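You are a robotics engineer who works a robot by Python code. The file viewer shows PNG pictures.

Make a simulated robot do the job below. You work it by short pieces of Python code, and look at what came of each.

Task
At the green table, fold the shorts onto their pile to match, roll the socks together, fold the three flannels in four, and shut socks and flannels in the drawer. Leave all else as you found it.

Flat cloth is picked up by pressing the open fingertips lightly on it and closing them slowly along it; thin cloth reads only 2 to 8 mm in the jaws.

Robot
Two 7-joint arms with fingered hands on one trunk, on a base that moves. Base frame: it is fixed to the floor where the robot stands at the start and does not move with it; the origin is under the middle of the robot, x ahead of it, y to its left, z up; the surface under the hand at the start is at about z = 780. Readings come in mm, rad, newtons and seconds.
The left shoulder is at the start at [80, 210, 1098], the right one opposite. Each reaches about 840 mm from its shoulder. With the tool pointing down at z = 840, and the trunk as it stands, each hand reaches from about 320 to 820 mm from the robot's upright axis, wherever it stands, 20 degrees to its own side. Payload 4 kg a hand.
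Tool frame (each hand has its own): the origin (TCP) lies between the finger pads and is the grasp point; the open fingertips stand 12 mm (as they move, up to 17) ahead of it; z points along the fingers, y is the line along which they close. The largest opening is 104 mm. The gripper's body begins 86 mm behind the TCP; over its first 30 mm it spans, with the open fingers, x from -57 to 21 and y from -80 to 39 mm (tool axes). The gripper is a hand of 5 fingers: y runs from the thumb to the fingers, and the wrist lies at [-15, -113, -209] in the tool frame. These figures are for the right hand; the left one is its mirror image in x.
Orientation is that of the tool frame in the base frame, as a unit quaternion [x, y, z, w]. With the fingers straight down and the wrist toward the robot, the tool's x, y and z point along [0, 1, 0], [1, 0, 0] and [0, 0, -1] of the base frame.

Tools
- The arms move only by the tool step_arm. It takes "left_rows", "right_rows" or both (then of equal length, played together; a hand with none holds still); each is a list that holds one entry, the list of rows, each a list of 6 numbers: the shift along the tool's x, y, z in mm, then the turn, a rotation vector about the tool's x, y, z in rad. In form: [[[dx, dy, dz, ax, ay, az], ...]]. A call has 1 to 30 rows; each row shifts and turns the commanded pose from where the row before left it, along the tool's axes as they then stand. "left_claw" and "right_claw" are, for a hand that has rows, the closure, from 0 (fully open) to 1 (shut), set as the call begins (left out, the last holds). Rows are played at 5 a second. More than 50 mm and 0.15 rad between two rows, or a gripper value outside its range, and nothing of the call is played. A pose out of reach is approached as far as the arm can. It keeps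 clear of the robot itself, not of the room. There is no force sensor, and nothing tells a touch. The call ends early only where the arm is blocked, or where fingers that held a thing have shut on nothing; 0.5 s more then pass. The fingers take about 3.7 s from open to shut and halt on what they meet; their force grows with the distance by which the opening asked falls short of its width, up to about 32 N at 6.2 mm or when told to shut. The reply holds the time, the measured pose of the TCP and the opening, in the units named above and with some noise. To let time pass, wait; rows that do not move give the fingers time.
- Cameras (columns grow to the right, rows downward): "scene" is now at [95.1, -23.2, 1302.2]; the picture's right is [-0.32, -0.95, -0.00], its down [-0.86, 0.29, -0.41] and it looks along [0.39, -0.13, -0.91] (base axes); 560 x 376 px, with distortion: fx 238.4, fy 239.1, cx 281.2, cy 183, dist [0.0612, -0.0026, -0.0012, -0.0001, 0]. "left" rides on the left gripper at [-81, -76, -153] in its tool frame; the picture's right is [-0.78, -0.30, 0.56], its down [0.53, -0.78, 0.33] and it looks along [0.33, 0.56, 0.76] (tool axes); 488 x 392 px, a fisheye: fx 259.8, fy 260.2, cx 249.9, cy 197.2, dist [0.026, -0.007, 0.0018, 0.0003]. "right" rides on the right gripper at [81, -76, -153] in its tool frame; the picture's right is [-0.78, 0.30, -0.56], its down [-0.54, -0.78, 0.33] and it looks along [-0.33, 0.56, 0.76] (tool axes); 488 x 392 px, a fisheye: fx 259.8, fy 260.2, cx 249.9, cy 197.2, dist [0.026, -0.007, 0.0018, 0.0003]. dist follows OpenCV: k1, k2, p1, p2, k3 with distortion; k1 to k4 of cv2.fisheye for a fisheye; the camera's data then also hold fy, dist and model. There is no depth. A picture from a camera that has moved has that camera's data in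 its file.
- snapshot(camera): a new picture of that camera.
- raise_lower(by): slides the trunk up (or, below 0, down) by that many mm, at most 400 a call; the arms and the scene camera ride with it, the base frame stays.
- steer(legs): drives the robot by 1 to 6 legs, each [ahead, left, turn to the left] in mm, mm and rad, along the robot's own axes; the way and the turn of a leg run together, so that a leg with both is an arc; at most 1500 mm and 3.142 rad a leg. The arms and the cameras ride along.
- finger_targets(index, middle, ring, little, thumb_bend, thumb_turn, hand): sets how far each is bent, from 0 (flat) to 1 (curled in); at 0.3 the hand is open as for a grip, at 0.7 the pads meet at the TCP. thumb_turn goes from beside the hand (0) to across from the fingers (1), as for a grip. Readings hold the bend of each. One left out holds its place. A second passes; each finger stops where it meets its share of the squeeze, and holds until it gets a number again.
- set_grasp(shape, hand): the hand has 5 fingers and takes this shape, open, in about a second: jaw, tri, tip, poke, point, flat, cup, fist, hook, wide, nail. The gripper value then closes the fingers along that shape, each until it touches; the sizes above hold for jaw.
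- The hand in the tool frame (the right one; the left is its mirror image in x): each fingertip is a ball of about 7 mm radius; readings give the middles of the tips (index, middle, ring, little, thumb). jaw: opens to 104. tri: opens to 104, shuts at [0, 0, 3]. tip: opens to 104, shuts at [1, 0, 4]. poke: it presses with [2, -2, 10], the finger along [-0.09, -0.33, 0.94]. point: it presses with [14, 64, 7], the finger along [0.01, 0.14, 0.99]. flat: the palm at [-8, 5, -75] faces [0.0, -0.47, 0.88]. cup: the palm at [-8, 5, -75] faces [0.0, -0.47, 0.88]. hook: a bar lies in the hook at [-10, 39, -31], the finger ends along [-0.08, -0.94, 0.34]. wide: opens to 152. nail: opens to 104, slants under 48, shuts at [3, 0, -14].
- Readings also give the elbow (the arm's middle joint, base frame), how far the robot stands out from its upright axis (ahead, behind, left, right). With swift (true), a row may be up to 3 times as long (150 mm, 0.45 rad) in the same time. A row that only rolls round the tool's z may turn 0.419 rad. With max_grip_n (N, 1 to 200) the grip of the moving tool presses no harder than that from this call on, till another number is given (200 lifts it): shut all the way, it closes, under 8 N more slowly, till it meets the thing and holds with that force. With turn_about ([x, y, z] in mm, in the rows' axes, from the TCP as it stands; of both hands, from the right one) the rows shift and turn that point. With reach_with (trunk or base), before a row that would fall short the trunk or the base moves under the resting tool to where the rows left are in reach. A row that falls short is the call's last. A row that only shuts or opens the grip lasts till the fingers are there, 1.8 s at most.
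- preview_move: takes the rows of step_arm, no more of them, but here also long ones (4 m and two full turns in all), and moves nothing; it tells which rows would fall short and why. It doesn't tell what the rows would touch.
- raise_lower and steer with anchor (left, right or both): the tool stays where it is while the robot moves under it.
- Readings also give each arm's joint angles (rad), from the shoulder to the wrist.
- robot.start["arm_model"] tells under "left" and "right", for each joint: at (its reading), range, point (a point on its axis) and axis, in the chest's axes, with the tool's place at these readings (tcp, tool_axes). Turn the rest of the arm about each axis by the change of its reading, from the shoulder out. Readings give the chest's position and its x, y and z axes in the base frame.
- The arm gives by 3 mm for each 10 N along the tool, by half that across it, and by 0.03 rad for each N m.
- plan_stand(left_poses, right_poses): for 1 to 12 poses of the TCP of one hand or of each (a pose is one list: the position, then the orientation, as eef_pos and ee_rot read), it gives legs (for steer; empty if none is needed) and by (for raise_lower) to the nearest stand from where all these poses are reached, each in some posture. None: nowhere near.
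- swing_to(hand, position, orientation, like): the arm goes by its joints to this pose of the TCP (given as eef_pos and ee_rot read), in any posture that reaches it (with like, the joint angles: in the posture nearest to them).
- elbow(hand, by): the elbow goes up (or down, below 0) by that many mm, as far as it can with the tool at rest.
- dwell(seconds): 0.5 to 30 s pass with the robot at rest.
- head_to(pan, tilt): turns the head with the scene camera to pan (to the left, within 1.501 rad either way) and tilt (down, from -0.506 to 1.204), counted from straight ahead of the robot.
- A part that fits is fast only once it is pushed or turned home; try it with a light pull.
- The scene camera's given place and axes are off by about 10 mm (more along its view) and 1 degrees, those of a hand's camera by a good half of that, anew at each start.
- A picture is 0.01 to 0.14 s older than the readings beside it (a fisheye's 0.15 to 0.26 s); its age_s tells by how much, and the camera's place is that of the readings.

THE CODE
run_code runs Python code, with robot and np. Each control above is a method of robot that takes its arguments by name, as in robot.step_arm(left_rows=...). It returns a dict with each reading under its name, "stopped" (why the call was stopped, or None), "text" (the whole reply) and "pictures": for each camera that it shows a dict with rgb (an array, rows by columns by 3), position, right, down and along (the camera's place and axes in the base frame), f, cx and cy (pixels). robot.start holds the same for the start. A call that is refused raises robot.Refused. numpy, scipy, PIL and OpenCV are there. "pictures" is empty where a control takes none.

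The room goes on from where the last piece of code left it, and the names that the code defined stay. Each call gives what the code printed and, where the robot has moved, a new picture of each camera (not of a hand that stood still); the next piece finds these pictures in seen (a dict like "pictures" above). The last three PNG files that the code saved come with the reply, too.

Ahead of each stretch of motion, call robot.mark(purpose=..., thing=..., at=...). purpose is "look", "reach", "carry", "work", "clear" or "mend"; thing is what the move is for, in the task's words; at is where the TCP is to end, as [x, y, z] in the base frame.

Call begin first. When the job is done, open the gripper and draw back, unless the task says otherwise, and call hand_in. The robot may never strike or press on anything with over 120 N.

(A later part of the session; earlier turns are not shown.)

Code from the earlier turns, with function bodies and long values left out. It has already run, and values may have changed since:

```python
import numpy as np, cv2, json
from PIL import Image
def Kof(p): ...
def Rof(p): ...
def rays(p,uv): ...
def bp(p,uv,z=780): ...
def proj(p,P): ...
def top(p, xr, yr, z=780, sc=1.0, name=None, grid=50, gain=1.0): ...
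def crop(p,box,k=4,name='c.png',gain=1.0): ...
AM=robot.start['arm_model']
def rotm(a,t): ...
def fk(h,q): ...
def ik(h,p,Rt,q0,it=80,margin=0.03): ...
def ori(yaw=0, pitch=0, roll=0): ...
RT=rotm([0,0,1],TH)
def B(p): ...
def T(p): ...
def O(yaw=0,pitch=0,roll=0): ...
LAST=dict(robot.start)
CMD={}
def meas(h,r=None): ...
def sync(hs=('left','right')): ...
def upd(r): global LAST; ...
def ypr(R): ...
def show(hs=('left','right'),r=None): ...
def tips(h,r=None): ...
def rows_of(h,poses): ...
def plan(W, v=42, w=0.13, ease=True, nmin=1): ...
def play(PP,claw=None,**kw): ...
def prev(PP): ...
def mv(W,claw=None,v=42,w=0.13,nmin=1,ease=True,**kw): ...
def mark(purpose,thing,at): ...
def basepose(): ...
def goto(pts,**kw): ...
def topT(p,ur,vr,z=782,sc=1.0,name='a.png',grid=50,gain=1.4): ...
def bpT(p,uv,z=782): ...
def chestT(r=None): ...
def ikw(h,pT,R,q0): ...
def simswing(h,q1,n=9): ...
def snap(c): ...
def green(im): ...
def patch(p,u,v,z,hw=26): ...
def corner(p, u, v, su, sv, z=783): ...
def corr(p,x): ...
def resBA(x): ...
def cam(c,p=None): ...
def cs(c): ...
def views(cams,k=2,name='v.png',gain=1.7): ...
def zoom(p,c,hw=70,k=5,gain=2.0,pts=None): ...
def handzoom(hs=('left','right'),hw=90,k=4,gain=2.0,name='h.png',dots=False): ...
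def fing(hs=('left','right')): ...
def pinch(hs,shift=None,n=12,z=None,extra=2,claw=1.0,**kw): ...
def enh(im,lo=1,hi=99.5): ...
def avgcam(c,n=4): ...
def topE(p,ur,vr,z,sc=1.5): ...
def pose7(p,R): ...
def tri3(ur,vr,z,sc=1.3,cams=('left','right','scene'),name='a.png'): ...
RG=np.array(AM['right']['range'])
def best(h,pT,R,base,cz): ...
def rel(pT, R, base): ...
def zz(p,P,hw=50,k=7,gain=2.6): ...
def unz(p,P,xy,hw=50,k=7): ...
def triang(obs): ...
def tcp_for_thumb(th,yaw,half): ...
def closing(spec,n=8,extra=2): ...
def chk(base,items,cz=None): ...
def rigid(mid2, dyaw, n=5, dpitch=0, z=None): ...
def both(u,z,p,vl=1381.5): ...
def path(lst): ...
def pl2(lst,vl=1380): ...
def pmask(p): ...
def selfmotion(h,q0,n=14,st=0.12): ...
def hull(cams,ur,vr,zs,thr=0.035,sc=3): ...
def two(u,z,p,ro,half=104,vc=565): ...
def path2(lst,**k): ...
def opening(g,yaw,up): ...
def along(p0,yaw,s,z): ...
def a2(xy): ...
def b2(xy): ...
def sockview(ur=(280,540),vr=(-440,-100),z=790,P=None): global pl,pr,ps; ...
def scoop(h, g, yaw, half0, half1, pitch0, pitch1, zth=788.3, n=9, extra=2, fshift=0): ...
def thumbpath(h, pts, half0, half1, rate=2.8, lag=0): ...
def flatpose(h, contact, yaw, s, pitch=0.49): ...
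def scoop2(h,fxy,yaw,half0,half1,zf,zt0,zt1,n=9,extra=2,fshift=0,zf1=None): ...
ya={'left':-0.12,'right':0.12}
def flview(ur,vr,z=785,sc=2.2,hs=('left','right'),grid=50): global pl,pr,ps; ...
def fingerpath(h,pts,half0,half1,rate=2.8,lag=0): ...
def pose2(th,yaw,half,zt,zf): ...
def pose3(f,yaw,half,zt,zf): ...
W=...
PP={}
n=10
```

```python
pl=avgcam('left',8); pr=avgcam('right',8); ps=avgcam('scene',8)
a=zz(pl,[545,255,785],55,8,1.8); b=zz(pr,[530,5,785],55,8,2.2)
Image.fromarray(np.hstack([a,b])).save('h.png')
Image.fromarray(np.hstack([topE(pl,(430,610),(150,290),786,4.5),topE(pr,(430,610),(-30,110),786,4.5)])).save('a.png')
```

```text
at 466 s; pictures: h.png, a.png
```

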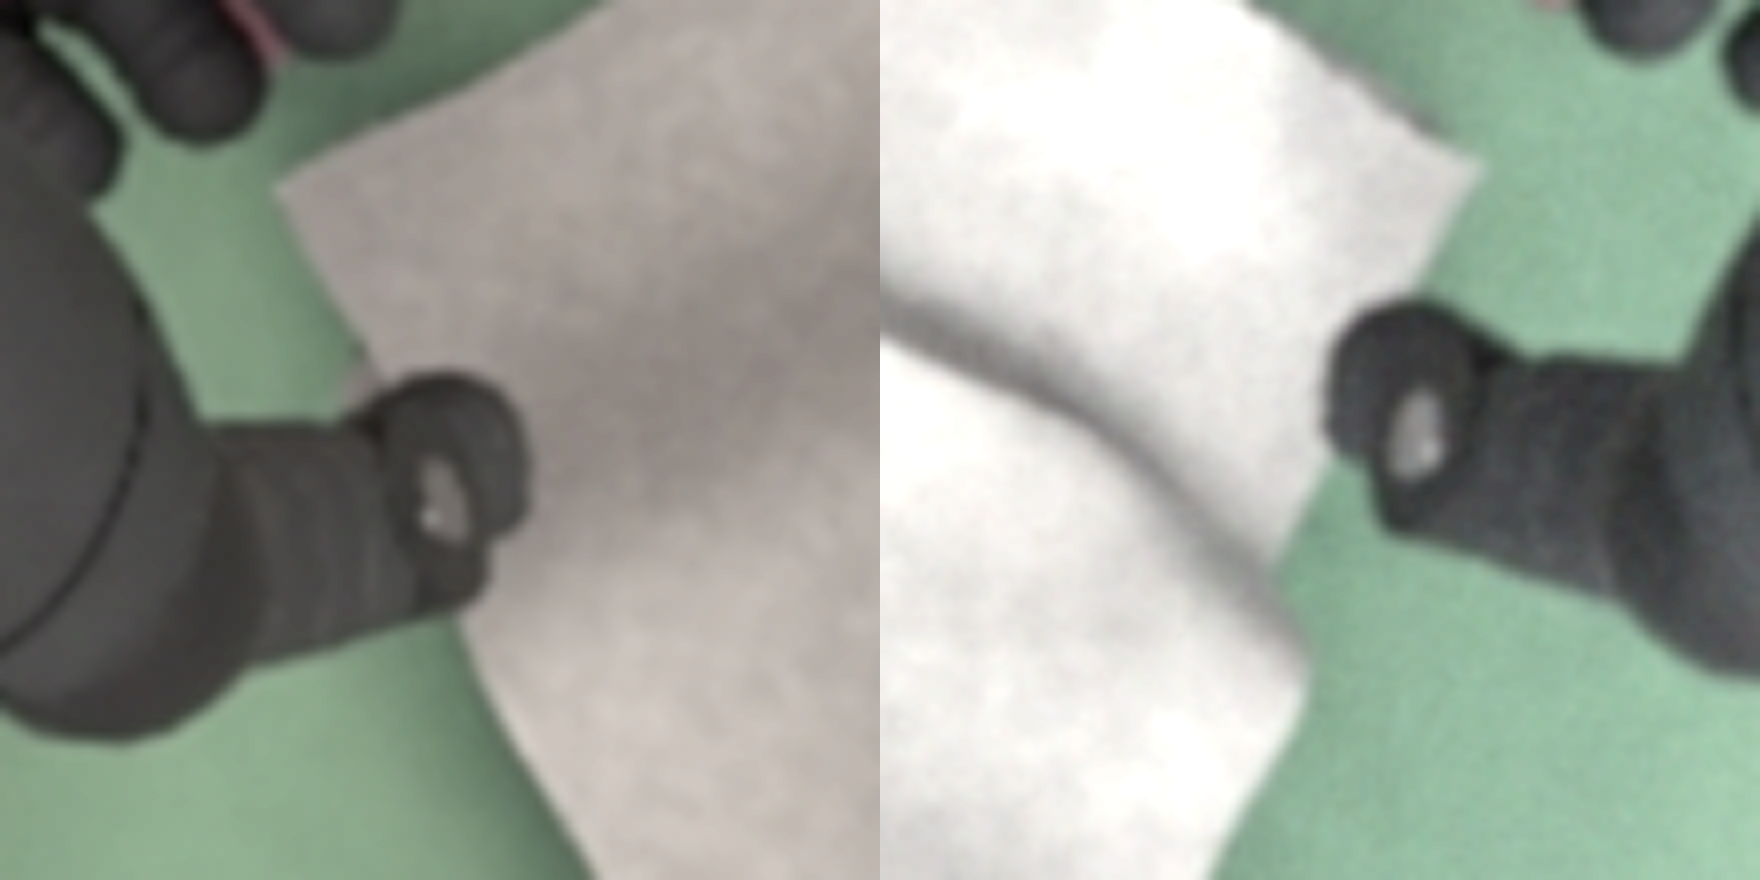

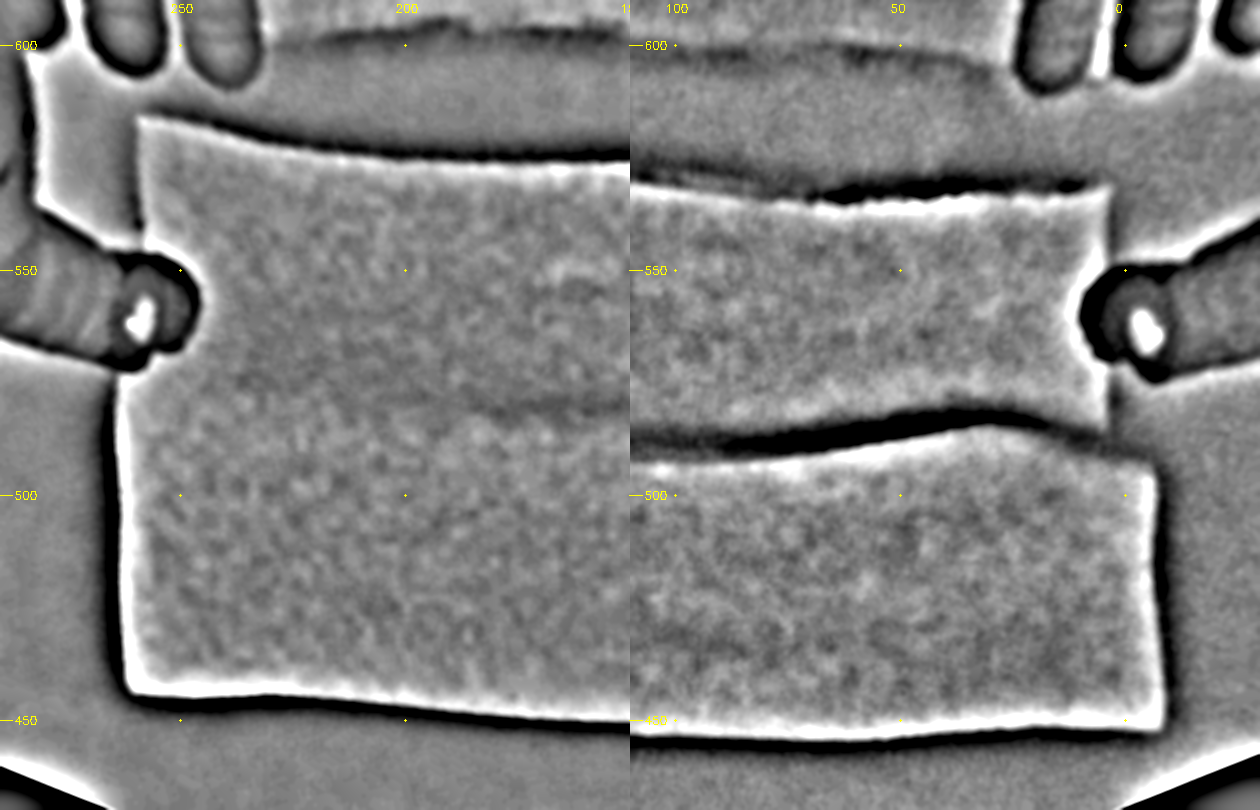

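```python
yl=-1.57; p,R=pose2((518,222),yl,52,793.2,793.4); p=T(p); print(p)
W={'left':[([535,215,850],O(-0.7,0.0)),([520,178,835],O(-1.4,0.02)),(p+[0,0,12],R),(p,R)],
   'right':[([520,-10,860],O(0.12,0)),([480,-70,885],O(0.15,0.03)),([455,-100,890],O(0.15,0.03)),([450,-105,890],O(0.15,0.03))]}
PP=plan(W,v=22,w=0.14)
if prev(PP):
    mark('reach','flannels',p)
    r=play(PP,{'left':0.14}); show(); fing(['left'])
    flview((400,640),(-30,310),z=786,sc=1.9); pl=avgcam('left'); views([pl],k=2.5,name='h.png',gain=1.8)
```

```text
[518.04137252 170.04581002 796.74970875]
every row is in reach
left tcp [518.7 170.3 797.2] ypr [-1.573e+00  1.400e-02  1.000e-03] d_cmd [0.7 0.2 0.5] w 90.0 elbow [ 262.  418. 1025.] q [ 0.26  0.89 -0.99  0.82  1.35 -1.23 -1.31]
right tcp [ 450.3 -106.   888.5] ypr [0.148 0.027 0.003] d_cmd [ 0.3 -1.  -1.5] w 30.9 elbow [  86. -111.  926.] q [ 0.55  0.24 -0.39  1.88  0.27 -1.45 -0.23]
t 470.2 chest [ -32.4  133.9 1221.7] hd -0.007 out [620.0, 270.0, 360.0, 310.0]
left bend [0.35, 0.35, 0.36, 0.36, 0.36, 0.98] tips(tool) [[-6.5, 52.6, 4.3], [11.1, 51.7, 4.8], [0.2, -52.6, 2.1]] tipz [793.6 793.1 798.  794.4]
at 470 s; pictures: scene, right, left, a.png, h.png
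```

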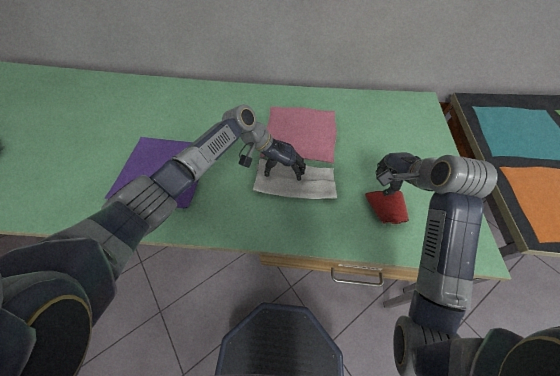

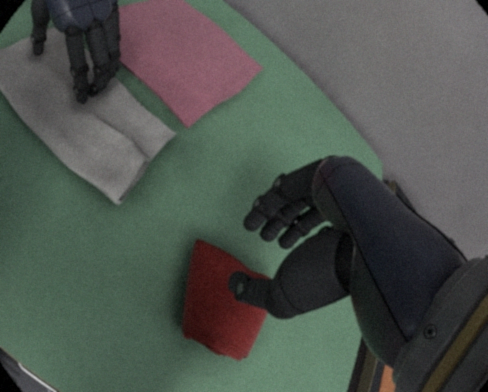

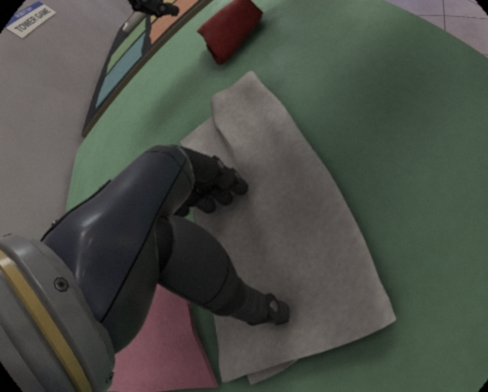

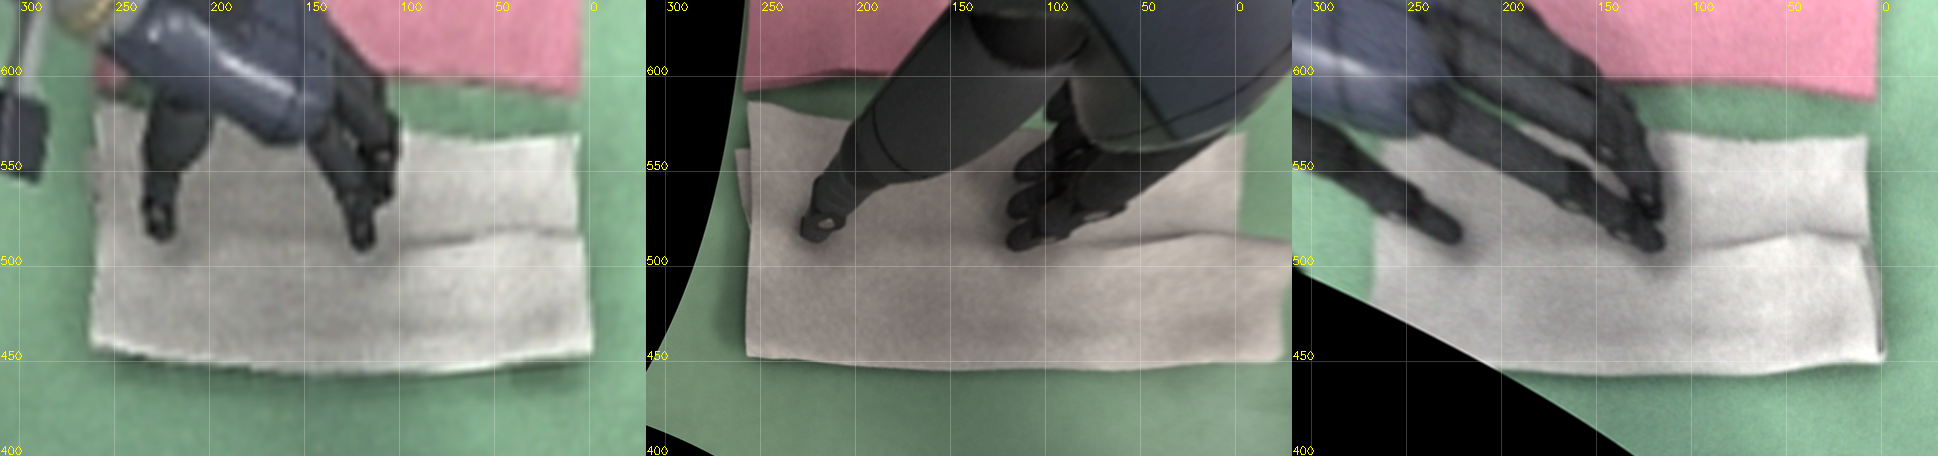

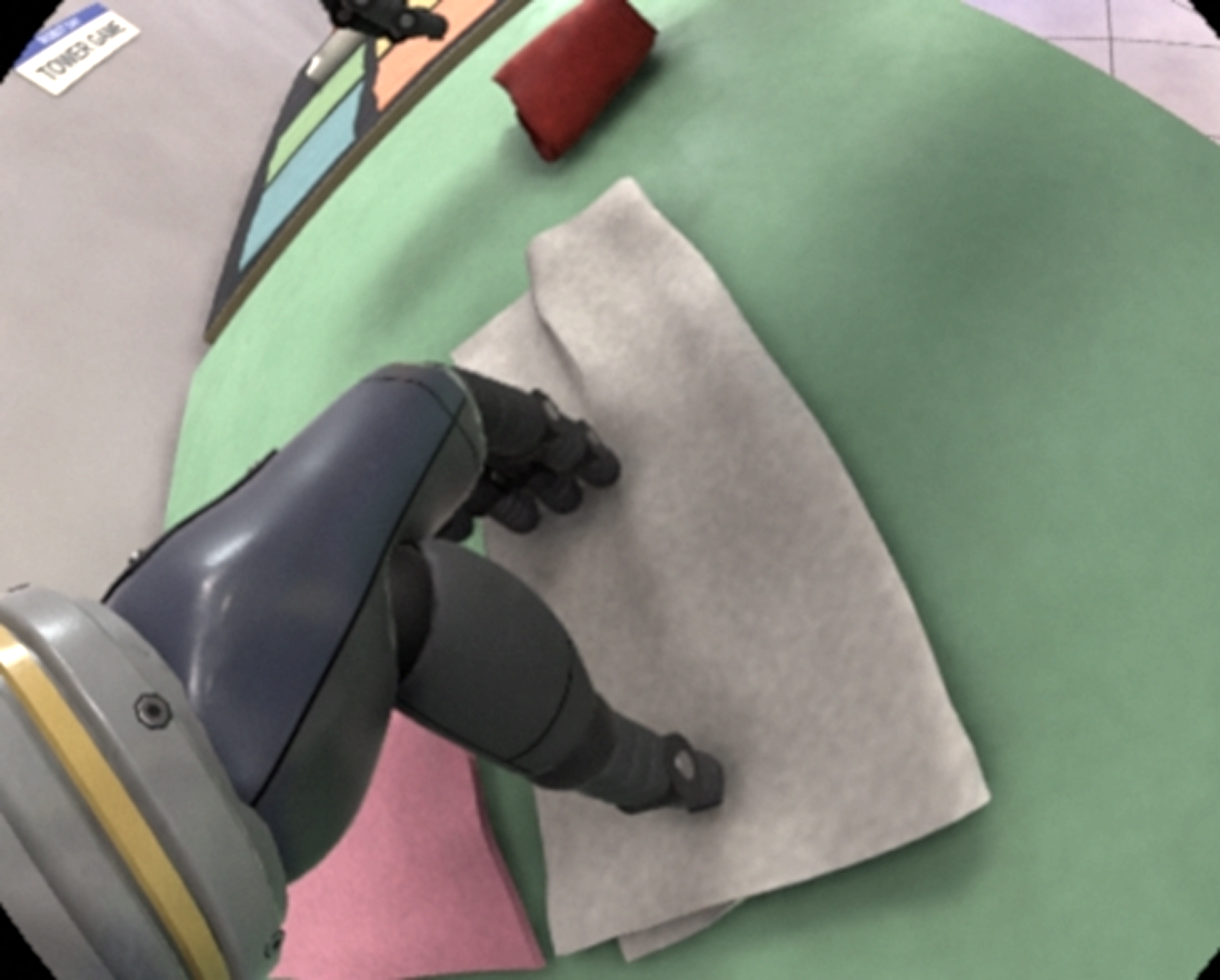

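```python
z=795.6; pt=0.012
W={'left':[([492,212,z],O(-1.46,pt)),([442,288,z],O(-1.1,pt)),([385,342,z-0.3],O(-0.55,pt)),([345,363,z-0.5],O(-0.03,pt))]}
PP=plan(W,v=18,w=0.09)
if prev(PP):
    mark('carry','flannels',W['left'][-1][0])
    r=play(PP); show(['left']); fing(['left'])
    flview((210,620),(230,500),z=786,sc=2.2,hs=('left',))
```

```text
every row is in reach
left tcp [346.4 362.5 796.6] ypr [-0.037  0.014  0.001] d_cmd [ 1.4 -0.5  1.5] w 90.2 elbow [ 10. 178. 974.] q [ 1.45 -0.55 -0.81  2.01  0.09 -1.14 -0.86]
t 475.2 chest [ -33.4  133.5 1222. ] hd -0.007 out [550.0, 270.0, 300.0, 310.0]
left bend [0.36, 0.36, 0.36, 0.36, 0.35, 0.98] tips(tool) [[-6.5, 52.6, 4.3], [11.1, 51.7, 4.8], [0.2, -52.6, 2.1]] tipz [793.  792.5 797.4 793.8]
at 475 s; pictures: scene, left, a.png
```

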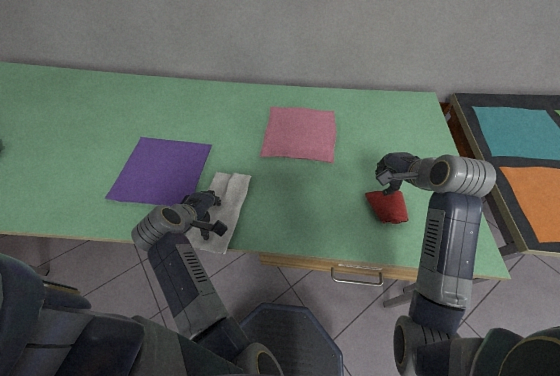

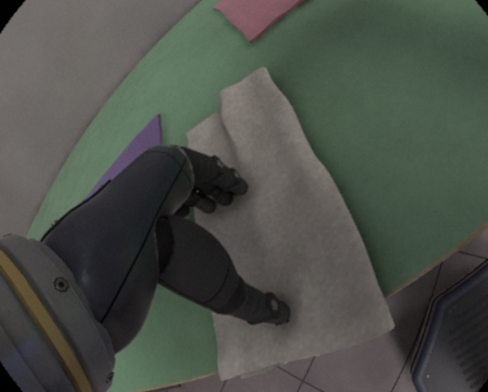

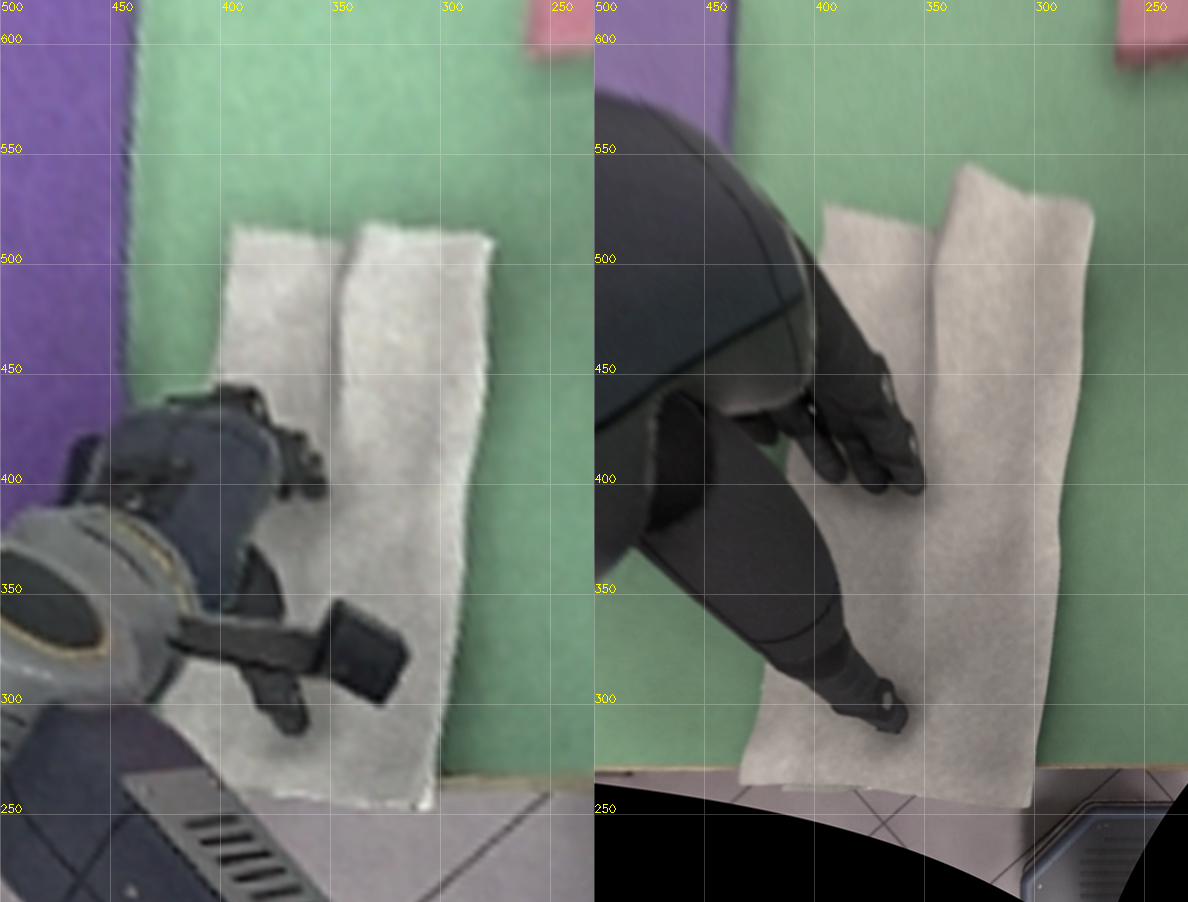

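```python
mark('carry','flannels',[328,366,795])
r=mv({'left':[([328.5,367,795],O(0.065,0.012))]},v=8,w=0.05)
mark('reach','flannels',[258,365,785])
r=mv({'left':[([329,367,812],O(0.065,0.03)),([338,368,838],O(0.0,0.2))]},v=14); show(['left'])
sm=selfmotion('left',LAST['left_joint angles'],n=12,st=0.2)
for sg in sm: print(sg,[x[0] for x in sm[sg]])
flview((210,620),(230,500),z=786,sc=2.2,hs=('left',))
```

```text
left tcp [338.6 367.9 837.2] ypr [-0.003  0.2    0.002] d_cmd [ 0.6 -0.1 -0.8] w 90.7 elbow [-11. 157. 994.] q [ 1.34 -0.65 -0.61  2.16  0.34 -1.06 -1.02]
t 478.3 chest [ -33.3  133.8 1222.4] hd -0.007 out [550.0, 270.0, 300.0, 310.0]
1 [[-32.0, 179.0, 984.0], [-49.0, 200.0, 977.0], [-63.0, 221.0, 971.0], [-75.0, 241.0, 967.0], [-85.0, 262.0, 965.0], [-92.0, 281.0, 963.0], [-99.0, 301.0, 963.0], [-104.0, 322.0, 963.0], [-108.0, 342.0, 964.0], [-111.0, 364.0, 967.0], [-112.0, 386.0, 970.0], [-112.0, 410.0, 975.0]]
-1 [[12.0, 138.0, 1007.0], [39.0, 121.0, 1022.0], [70.0, 107.0, 1040.0], [98.0, 99.0, 1058.0], [98.0, 99.0, 1058.0], [98.0, 99.0, 1058.0], [98.0, 99.0, 1058.0], [98.0, 99.0, 1058.0], [98.0, 99.0, 1058.0], [98.0, 99.0, 1058.0], [98.0, 99.0, 1058.0], [98.0, 99.0, 1058.0]]
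at 478 s; pictures: scene, left, a.png
```

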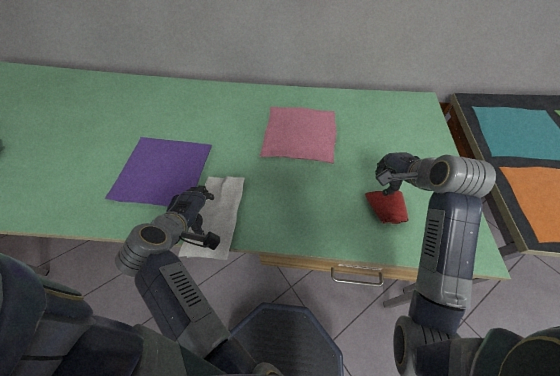

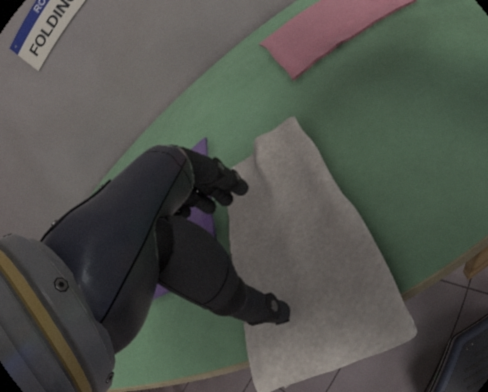

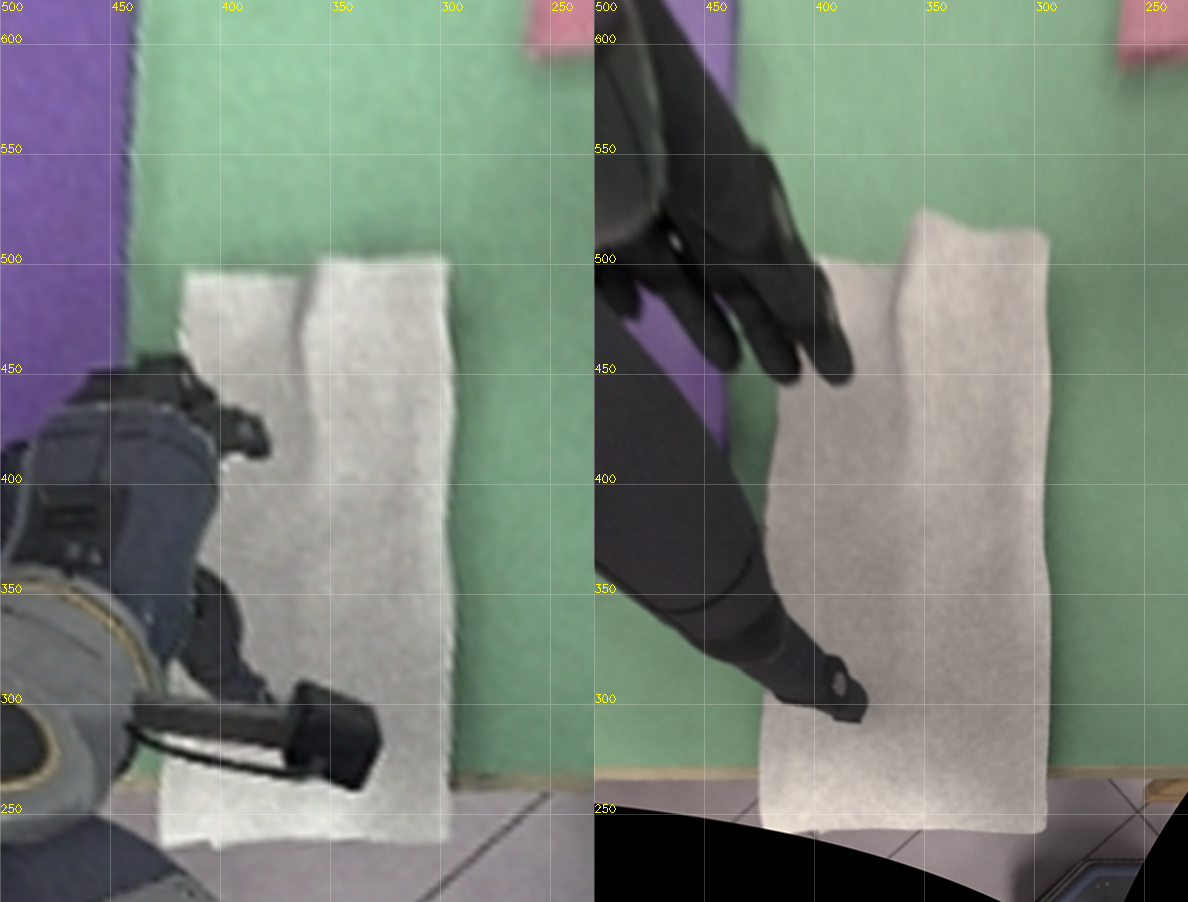

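```python
flview((200,900),(-50,750),z=785,sc=1.1,hs=('left',))
views([ps,pl],k=2)
```

```text
at 478 s; pictures: a.png
```

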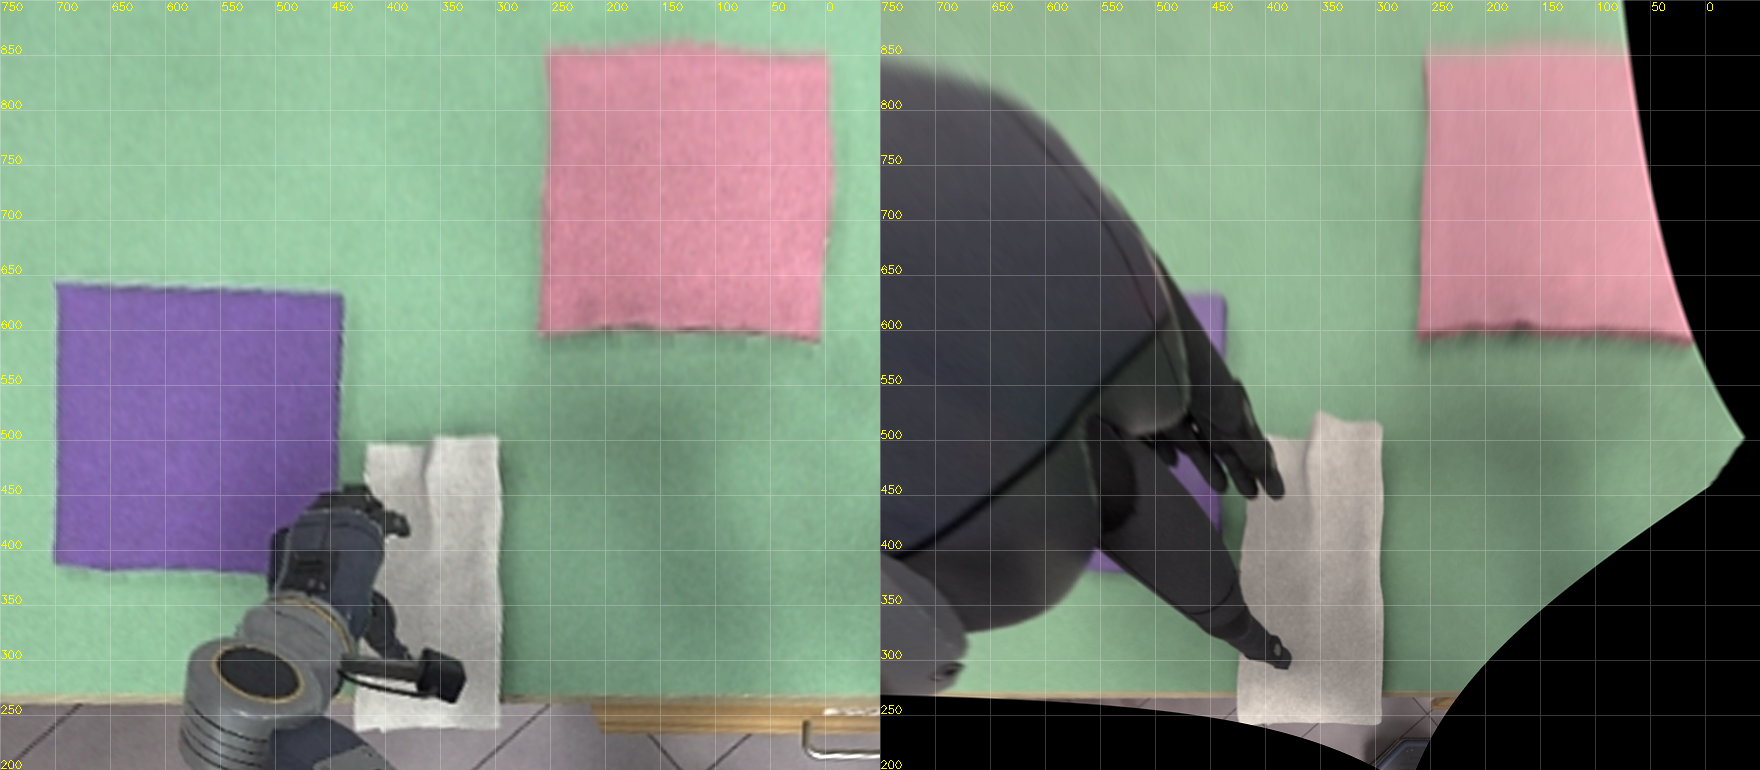

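View /tmp/v.png

```text
The path /tmp/v.png does not exist. Please provide a valid path.
```

```python
import os; print(os.getcwd())
views([ps,pl],k=2,name='w.png')
show(); fing()
print(RG)
```

```text
/workdir/runs/start0
left tcp [338.6 367.9 837.2] ypr [-0.003  0.2    0.002] d_cmd [ 0.6 -0.1 -0.8] w 90.7 elbow [-11. 157. 994.] q [ 1.34 -0.65 -0.61  2.16  0.34 -1.06 -1.02]
right tcp [ 450.8 -105.4  888.2] ypr [0.148 0.027 0.003] d_cmd [ 0.8 -0.4 -1.8] w 30.9 elbow [  86. -111.  927.] q [ 0.54  0.24 -0.39  1.87  0.27 -1.44 -0.23]
t 478.3 chest [ -33.3  133.8 1222.4] hd -0.007 out [550.0, 270.0, 300.0, 310.0]
left bend [0.35, 0.36, 0.36, 0.37, 0.36, 0.98] tips(tool) [[-5.9, 51.5, 3.4], [11.1, 51.7, 4.8], [-0.5, -52.7, 2.7]] tipz [844.1 842.8 847.5 824.1]
right bend [0.58, 0.58, 0.58, 0.58, 0.59, 1.0] tips(tool) [[6.2, 23.2, 3.7], [-11.0, 23.0, 4.7], [-0.7, -23.9, 2.5]] tipz [885.1 884.1 889.3 885.1]
[[-1.8675   1.8675 ]
 [-1.15192  2.16421]
 [-2.56563  2.56563]
 [ 0.03491  2.56563]
 [-2.86234  2.86234]
 [-2.00713  2.00713]
 [-3.00197  3.00197]]
at 478 s; pictures: none, as the robot has not moved
```

```python
print(robot.start['chest position'], AM['left']['point'])
for cz in (1222,1150,1100,1050):
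  for bu in (-100,-140):
    print('cz',cz)
    chk((bu,134,0),[('left',(225,355,790),O(0,1.05)),('left',(260,355,788),O(0,1.05)),('left',(260,355,788),O(0,1.25)),('left',(370,355,900),O(0,0.0)),('left',(485,355,803),O(0,-0.6)),('left',(520,355,810),O(0,-0.6))],cz)
```

```text
[1.9, -1.5, 1097.8] [[77.9, 211.6, 69.9], [78.1, 211.5, -0.1], [92.0, 157.7, -70.8], [106.7, 37.0, -243.2], [163.2, 56.7, -165.5], [307.4, 71.0, -22.0], [349.7, 70.9, -77.9]]
cz 1222
(-100, 134, 0)
   left (225, 355, 790) (0.42, 128, [-0.62, -0.73, 0.09, 1.43, 0.64, 1.08, -0.35], [-198.0, 469.0, 1011.0])
   left (260, 355, 788) (0.38, 140, [-1.03, -0.69, 0.18, 1.41, -2.13, -1.17, 2.62], [-132.0, 521.0, 1004.0])
   left (260, 355, 788) (0.65, 142, [-0.38, -0.51, 0.15, 1.17, 0.27, 1.23, -0.1], [-174.0, 402.0, 969.0])
   left (370, 355, 900) (0.58, 258, [1.15, 0.56, -1.35, 1.96, 0.34, -1.43, 0.41], [24.0, 495.0, 965.0])
   left (485, 355, 803) (0.56, 327, [0.32, 1.08, -1.06, 0.59, 0.88, -1.38, 0.2], [220.0, 443.0, 1072.0])
   left (520, 355, 810) (0.16, 329, [0.13, 1.21, -1.0, 0.2, 0.94, -1.28, 0.04], [251.0, 398.0, 1107.0])
cz 1222
(-140, 134, 0)
   left (225, 355, 790) (0.53, 142, [-0.39, -0.62, 0.15, 1.42, 0.35, 0.9, -0.17], [-239.0, 414.0, 989.0])
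   left (260, 355, 788) (0.61, 153, [-0.52, -0.54, 0.23, 1.38, 0.44, 0.86, -0.22], [-212.0, 426.0, 974.0])
   left (260, 355, 788) (0.71, 157, [-0.68, -0.44, 0.29, 1.14, 0.47, 1.2, -0.2], [-178.0, 432.0, 958.0])
   left (370, 355, 900) (0.63, 281, [0.99, 0.66, -1.25, 1.81, 0.4, -1.38, 0.45], [21.0, 506.0, 982.0])
   left (485, 355, 803) None
   left (520, 355, 810) None
cz 1150
(-100, 134, 0)
   left (225, 355, 790) (0.24, 129, [-0.84, -0.91, 0.08, 1.74, -2.2, -1.08, 2.54], [-188.0, 530.0, 980.0])
   left (260, 355, 788) (0.35, 140, [-0.67, -0.8, 0.17, 1.73, 0.77, 0.87, -0.49], [-204.0, 485.0, 955.0])
   left (260, 355, 788) (0.47, 142, [-0.49, -0.68, 0.16, 1.52, 0.43, 1.08, -0.24], [-203.0, 438.0, 929.0])
   left (370, 355, 900) (0.39, 290, [1.01, 0.78, -1.18, 2.03, 0.53, -1.62, 0.53], [73.0, 529.0, 932.0])
   left (485, 355, 803) (0.46, 341, [0.38, 1.16, -1.04, 0.75, 0.9, -1.55, 0.26], [223.0, 461.0, 1020.0])
   left (520, 355, 810) (0.41, 342, [0.24, 1.26, -1.01, 0.45, 0.93, -1.48, 0.14], [249.0, 428.0, 1050.0])
cz 1150
(-140, 134, 0)
   left (225, 355, 790) (0.37, 142, [-0.6, -0.79, 0.18, 1.73, 0.69, 0.82, -0.44], [-250.0, 470.0, 951.0])
   left (260, 355, 788) (0.44, 162, [-0.78, -0.71, 0.28, 1.7, 0.86, 0.8, -0.54], [-215.0, 489.0, 935.0])
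   left (260, 355, 788) (0.57, 162, [-0.59, -0.59, 0.25, 1.49, 0.48, 1.0, -0.26], [-216.0, 442.0, 910.0])
   left (370, 355, 900) (0.45, 315, [0.91, 0.86, -1.13, 1.88, 0.55, -1.55, 0.53], [61.0, 530.0, 947.0])
   left (485, 355, 803) (0.34, 355, [0.23, 1.4, -1.68, 0.37, 1.6, -1.33, 0.15], [221.0, 433.0, 1100.0])
   left (520, 355, 810) None
cz 1100
(-100, 134, 0)
   left (225, 355, 790) (0.13, 128, [-1.0, -1.02, 0.08, 1.94, -2.03, -1.14, 2.38], [-168.0, 568.0, 960.0])
   left (260, 355, 788) (0.26, 140, [-0.67, -0.89, 0.18, 1.92, 0.85, 0.79, -0.59], [-217.0, 495.0, 927.0])
   left (260, 355, 788) (0.35, 142, [-0.67, -0.8, 0.18, 1.73, 0.66, 1.04, -0.43], [-203.0, 485.0, 904.0])
   left (370, 355, 900) (0.48, 322, [1.11, 1.69, -1.6, 2.04, 1.1, -1.13, 1.08], [93.0, 621.0, 1135.0])
   left (485, 355, 803) (0.35, 350, [0.39, 1.23, -1.02, 0.81, 0.93, -1.65, 0.28], [230.0, 468.0, 990.0])
   left (520, 355, 810) (0.42, 350, [0.26, 1.33, -1.0, 0.52, 0.95, -1.58, 0.17], [253.0, 437.0, 1018.0])
cz 1100
(-140, 134, 0)
   left (225, 355, 790) (0.28, 142, [-0.61, -0.87, 0.19, 1.93, 0.79, 0.74, -0.55], [-262.0, 482.0, 922.0])
   left (260, 355, 788) (0.38, 162, [-0.71, -0.77, 0.29, 1.89, 0.91, 0.68, -0.62], [-234.0, 487.0, 898.0])
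   left (260, 355, 788) (0.44, 164, [-0.81, -0.71, 0.3, 1.7, 0.76, 0.98, -0.48], [-211.0, 494.0, 885.0])
   left (370, 355, 900) (0.4, 334, [0.89, 1.07, -1.12, 1.89, 0.74, -1.61, 0.64], [86.0, 559.0, 948.0])
   left (485, 355, 803) (0.43, 348, [0.24, 1.34, -1.0, 0.46, 0.95, -1.55, 0.15], [215.0, 430.0, 1020.0])
   left (520, 355, 810) None
cz 1050
(-100, 134, 0)
   left (225, 355, 790) (0.07, 128, [-0.49, -1.08, 0.12, 2.13, -2.45, -0.73, 2.64], [-264.0, 472.0, 925.0])
   left (260, 355, 788) (0.29, 53, [0.53, -0.86, -0.0, 2.11, -0.91, 0.68, 0.85], [-230.0, 224.0, 870.0])
   left (260, 355, 788) (0.27, 142, [-0.65, -0.88, 0.19, 1.93, 0.7, 0.94, -0.49], [-218.0, 490.0, 874.0])
   left (370, 355, 900) (0.4, 322, [1.12, 1.77, -1.45, 2.02, 1.27, -1.22, 1.0], [89.0, 619.0, 1106.0])
   left (485, 355, 803) (0.53, 375, [0.46, 1.58, -1.65, 0.84, 1.62, -1.48, 0.37], [237.0, 497.0, 1055.0])
   left (520, 355, 810) (0.35, 358, [0.28, 1.43, -1.07, 0.55, 1.06, -1.65, 0.19], [257.0, 445.0, 999.0])
cz 1050
(-140, 134, 0)
   left (225, 355, 790) (0.31, 61, [0.45, -0.85, 0.0, 2.11, -0.85, 0.62, 0.81], [-275.0, 241.0, 866.0])
   left (260, 355, 788) (0.32, 162, [-0.7, -0.83, 0.32, 2.07, 1.05, 0.58, -0.77], [-244.0, 492.0, 861.0])
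   left (260, 355, 788) (0.38, 164, [-0.76, -0.78, 0.31, 1.9, 0.8, 0.85, -0.54], [-228.0, 495.0, 849.0])
   left (370, 355, 900) (0.41, 346, [1.03, 1.75, -1.48, 1.87, 1.26, -1.2, 0.94], [74.0, 609.0, 1101.0])
   left (485, 355, 803) (0.36, 354, [0.25, 1.41, -0.98, 0.49, 0.97, -1.65, 0.16], [219.0, 434.0, 992.0])
   left (520, 355, 810) None
at 478 s; pictures: none, as the robot has not moved
```

```python
sh=np.array([67,0,0.])
W={'left':[(np.array((225,362,835))+sh,O(0,0.55)),(np.array((205,357,800))+sh,O(0,1.05)),(np.array((225,355,789))+sh,O(0,1.15)),(np.array((258,355,789))+sh,O(0,1.15))]}
PP=plan(W); print(len(PP['left'])); prev(PP)
print(selfmotion('left',LAST['left_joint angles'],n=12))
```

```text
10
every row is in reach
{1: [([-24.0, 170.0, 988.0], [1.25, -0.62, -0.57, 2.16, 0.34, -1.04, -0.95], 0), ([-36.0, 183.0, 983.0], [1.16, -0.59, -0.53, 2.16, 0.34, -1.02, -0.89], 0), ([-46.0, 196.0, 978.0], [1.08, -0.56, -0.49, 2.16, 0.33, -1.01, -0.83], 0), ([-55.0, 208.0, 974.0], [0.99, -0.54, -0.44, 2.16, 0.33, -0.99, -0.77], 0), ([-63.0, 221.0, 971.0], [0.9, -0.52, -0.39, 2.16, 0.33, -0.97, -0.71], 0), ([-71.0, 233.0, 969.0], [0.81, -0.5, -0.33, 2.16, 0.32, -0.96, -0.66], 0), ([-77.0, 246.0, 967.0], [0.72, -0.49, -0.28, 2.16, 0.31, -0.94, -0.61], 0), ([-83.0, 258.0, 965.0], [0.63, -0.48, -0.22, 2.16, 0.31, -0.93, -0.55], 0), ([-88.0, 270.0, 964.0], [0.54, -0.47, -0.16, 2.16, 0.3, -0.92, -0.5], 0), ([-93.0, 282.0, 963.0], [0.45, -0.47, -0.11, 2.16, 0.29, -0.91, -0.45], 0), ([-97.0, 294.0, 963.0], [0.36, -0.46, -0.05, 2.16, 0.28, -0.89, -0.4], 0), ([-100.0, 306.0, 963.0], [0.27, -0.46, 0.01, 2.16, 0.27, -0.88, -0.35], 0)], -1: [([2.0, 146.0, 1001.0], [1.42, -0.69, -0.64, 2.16, 0.34, -1.08, -1.08], 0), ([17.0, 134.0, 1010.0], [1.5, -0.73, -0.66, 2.16, 0.33, -1.11, -1.15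], 0), ([34.0, 124.0, 1019.0], [1.58, -0.77, -0.68, 2.16, 0.33, -1.13, -1.23], 0), ([51.0, 115.0, 1029.0], [1.66, -0.82, -0.7, 2.16, 0.32, -1.15, -1.3], 0), ([70.0, 107.0, 1040.0], [1.73, -0.87, -0.71, 2.16, 0.31, -1.17, -1.38], 0), ([89.0, 101.0, 1052.0], [1.8, -0.92, -0.72, 2.16, 0.3, -1.2, -1.46], 0), ([98.0, 99.0, 1058.0], [1.84, -0.94, -0.72, 2.16, 0.3, -1.21, -1.49], 0), ([98.0, 99.0, 1058.0], [1.84, -0.94, -0.72, 2.16, 0.3, -1.21, -1.49], 0), ([98.0, 99.0, 1058.0], [1.84, -0.94, -0.72, 2.16, 0.3, -1.21, -1.49], 0), ([98.0, 99.0, 1058.0], [1.84, -0.94, -0.72, 2.16, 0.3, -1.21, -1.49], 0), ([98.0, 99.0, 1058.0], [1.84, -0.94, -0.72, 2.16, 0.3, -1.21, -1.49], 0), ([98.0, 99.0, 1058.0], [1.84, -0.94, -0.72, 2.16, 0.3, -1.21, -1.49], 0)]}
at 478 s; pictures: scene
```

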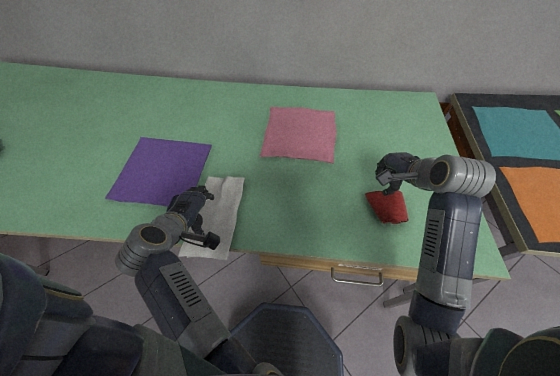

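```python
mark('reach','white flannel',(258,355,789))
goto([(-100,134,0)])
show()
W={'left':[((228,362,833),O(0,0.55)),((208,357,802),O(0,1.0)),((228,355,790),O(0,1.15))]}
r=mv(W,{'left':1-44/104},v=36,w=0.12)
show(['left']); fing(['left'])
handzoom(('left',),hw=110,k=4)
```

```text
left tcp [269.9 371.3 836.6] ypr [ 0.005  0.201 -0.   ] d_cmd [0. 0. 0.] w 90.7 elbow [-79. 158. 994.] q [ 1.34 -0.65 -0.61  2.15  0.34 -1.06 -1.01]
right tcp [ 385.8 -101.   888. ] ypr [0.156 0.027 0.003] d_cmd [0. 0. 0.] w 30.7 elbow [  21. -110.  927.] q [ 0.54  0.24 -0.39  1.87  0.27 -1.44 -0.23]
t 479.9 chest [-100.8  134.1 1222.4] hd 0.002 out [550.0, 270.0, 300.0, 310.0]
left tcp [228.  355.  790.6] ypr [1.000e-03 1.147e+00 2.000e-03] d_cmd [ 0.  -0.   0.6] w 43.4 elbow [-70. 166. 986.] q [ 1.31 -0.6  -0.02  1.32  1.92 -1.55 -2.46]
t 482.8 chest [-100.7  134.  1222.7] hd 0.002 out [550.0, 270.0, 290.0, 310.0]
left bend [0.53, 0.53, 0.53, 0.53, 0.54, 1.0] tips(tool) [[-5.2, 28.8, 4.1], [11.2, 28.9, 4.6], [-0.1, -29.6, 2.4]] tipz [815.2 815.1 818.6 762.6]
at 483 s; pictures: scene, right, left, h.png
```

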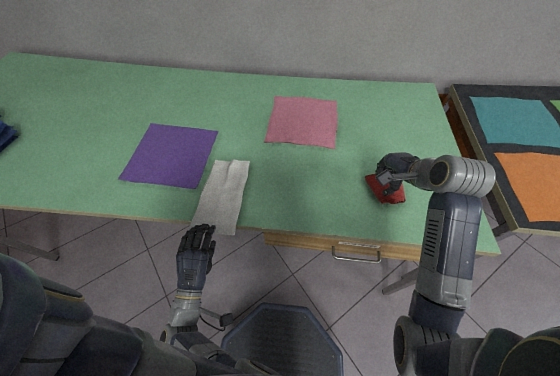

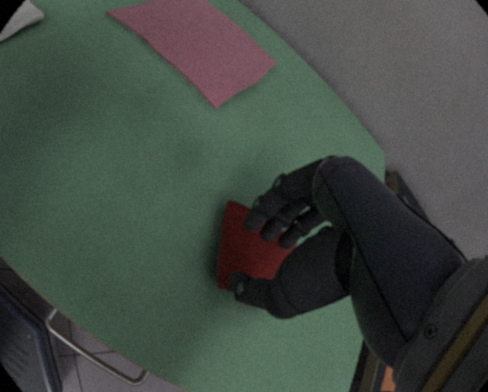

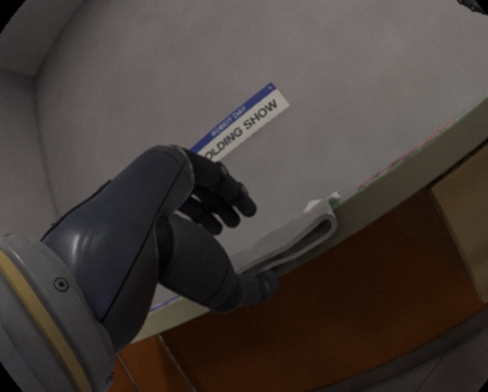

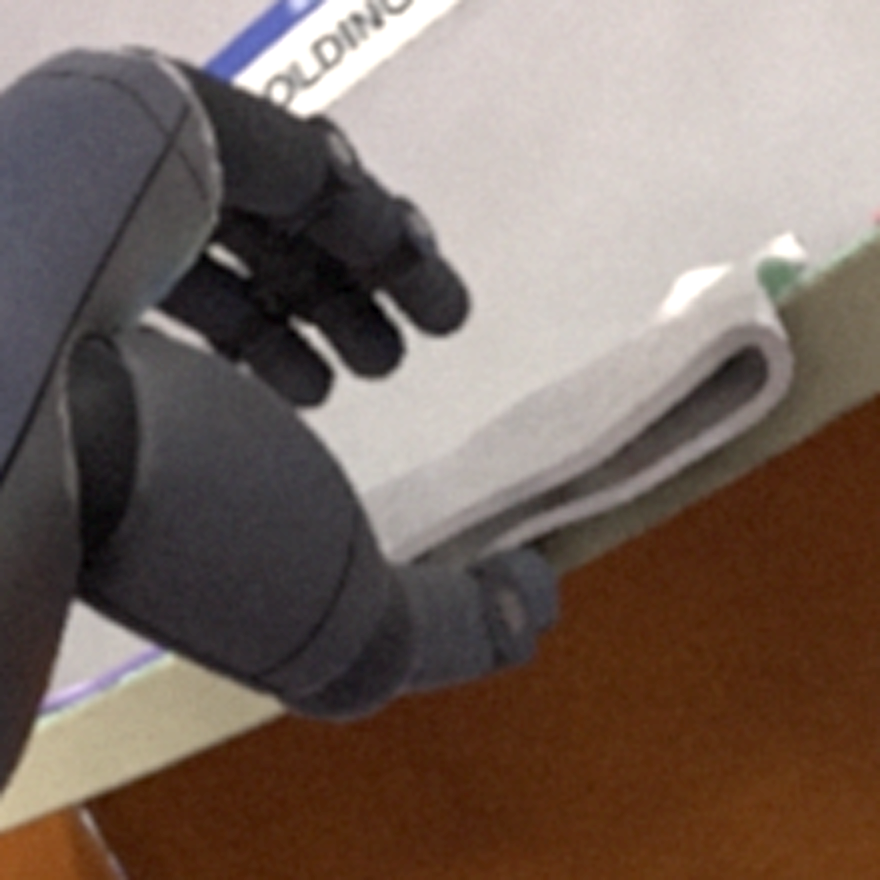

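```python
def frontT(p,u0,vr,zr,sc=4,gain=1.6,grid=10):
    vs=np.arange(vr[1],vr[0],-1/sc); zs=np.arange(zr[1],zr[0],-1/sc); V,Z=np.meshgrid(vs,zs)
    P=np.c_[np.full(V.size,u0),V.ravel(),Z.ravel()]@RT.T
    uv=proj(p,P).astype(np.float32)
    im=cv2.remap(np.ascontiguousarray(p['rgb']),uv[:,0].reshape(V.shape),uv[:,1].reshape(V.shape),cv2.INTER_CUBIC)
    im=np.clip(im.astype(float)*gain,0,255).astype(np.uint8); ov=im.copy()
    for z in range(int(np.ceil(zr[0]/grid))*grid,int(zr[1])+1,grid):
        y=int((zr[1]-z)*sc); cv2.line(ov,(0,y),(im.shape[1],y),(255,255,0),1)
    im=cv2.addWeighted(ov,0.25,im,0.75,0)
    for z in range(int(np.ceil(zr[0]/grid))*grid,int(zr[1])+1,grid): cv2.putText(im,str(z),(0,int((zr[1]-z)*sc)),0,0.4,(255,255,0),1)
    for v in range(int(np.ceil(vr[0]/20))*20,int(vr[1])+1,20): cv2.putText(im,str(v),(int((vr[1]-v)*sc)-10,12),0,0.4,(255,255,0),1)
    return im
pl=avgcam('left'); ps=avgcam('scene'); print(T(pl['position']))
a=frontT(pl,243,(270,450),(730,840),5); b=topT(ps,(200,530),(270,450),z=783,sc=2.5,name=None)
H=max(a.shape[0],b.shape[0]); Image.fromarray(np.hstack([np.pad(a,((0,H-a.shape[0]),(0,0),(0,0))),b])).save('a.png')
```

```text
[ 57.18399739 275.22350514 782.78831759]
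at 483 s; pictures: a.png
```

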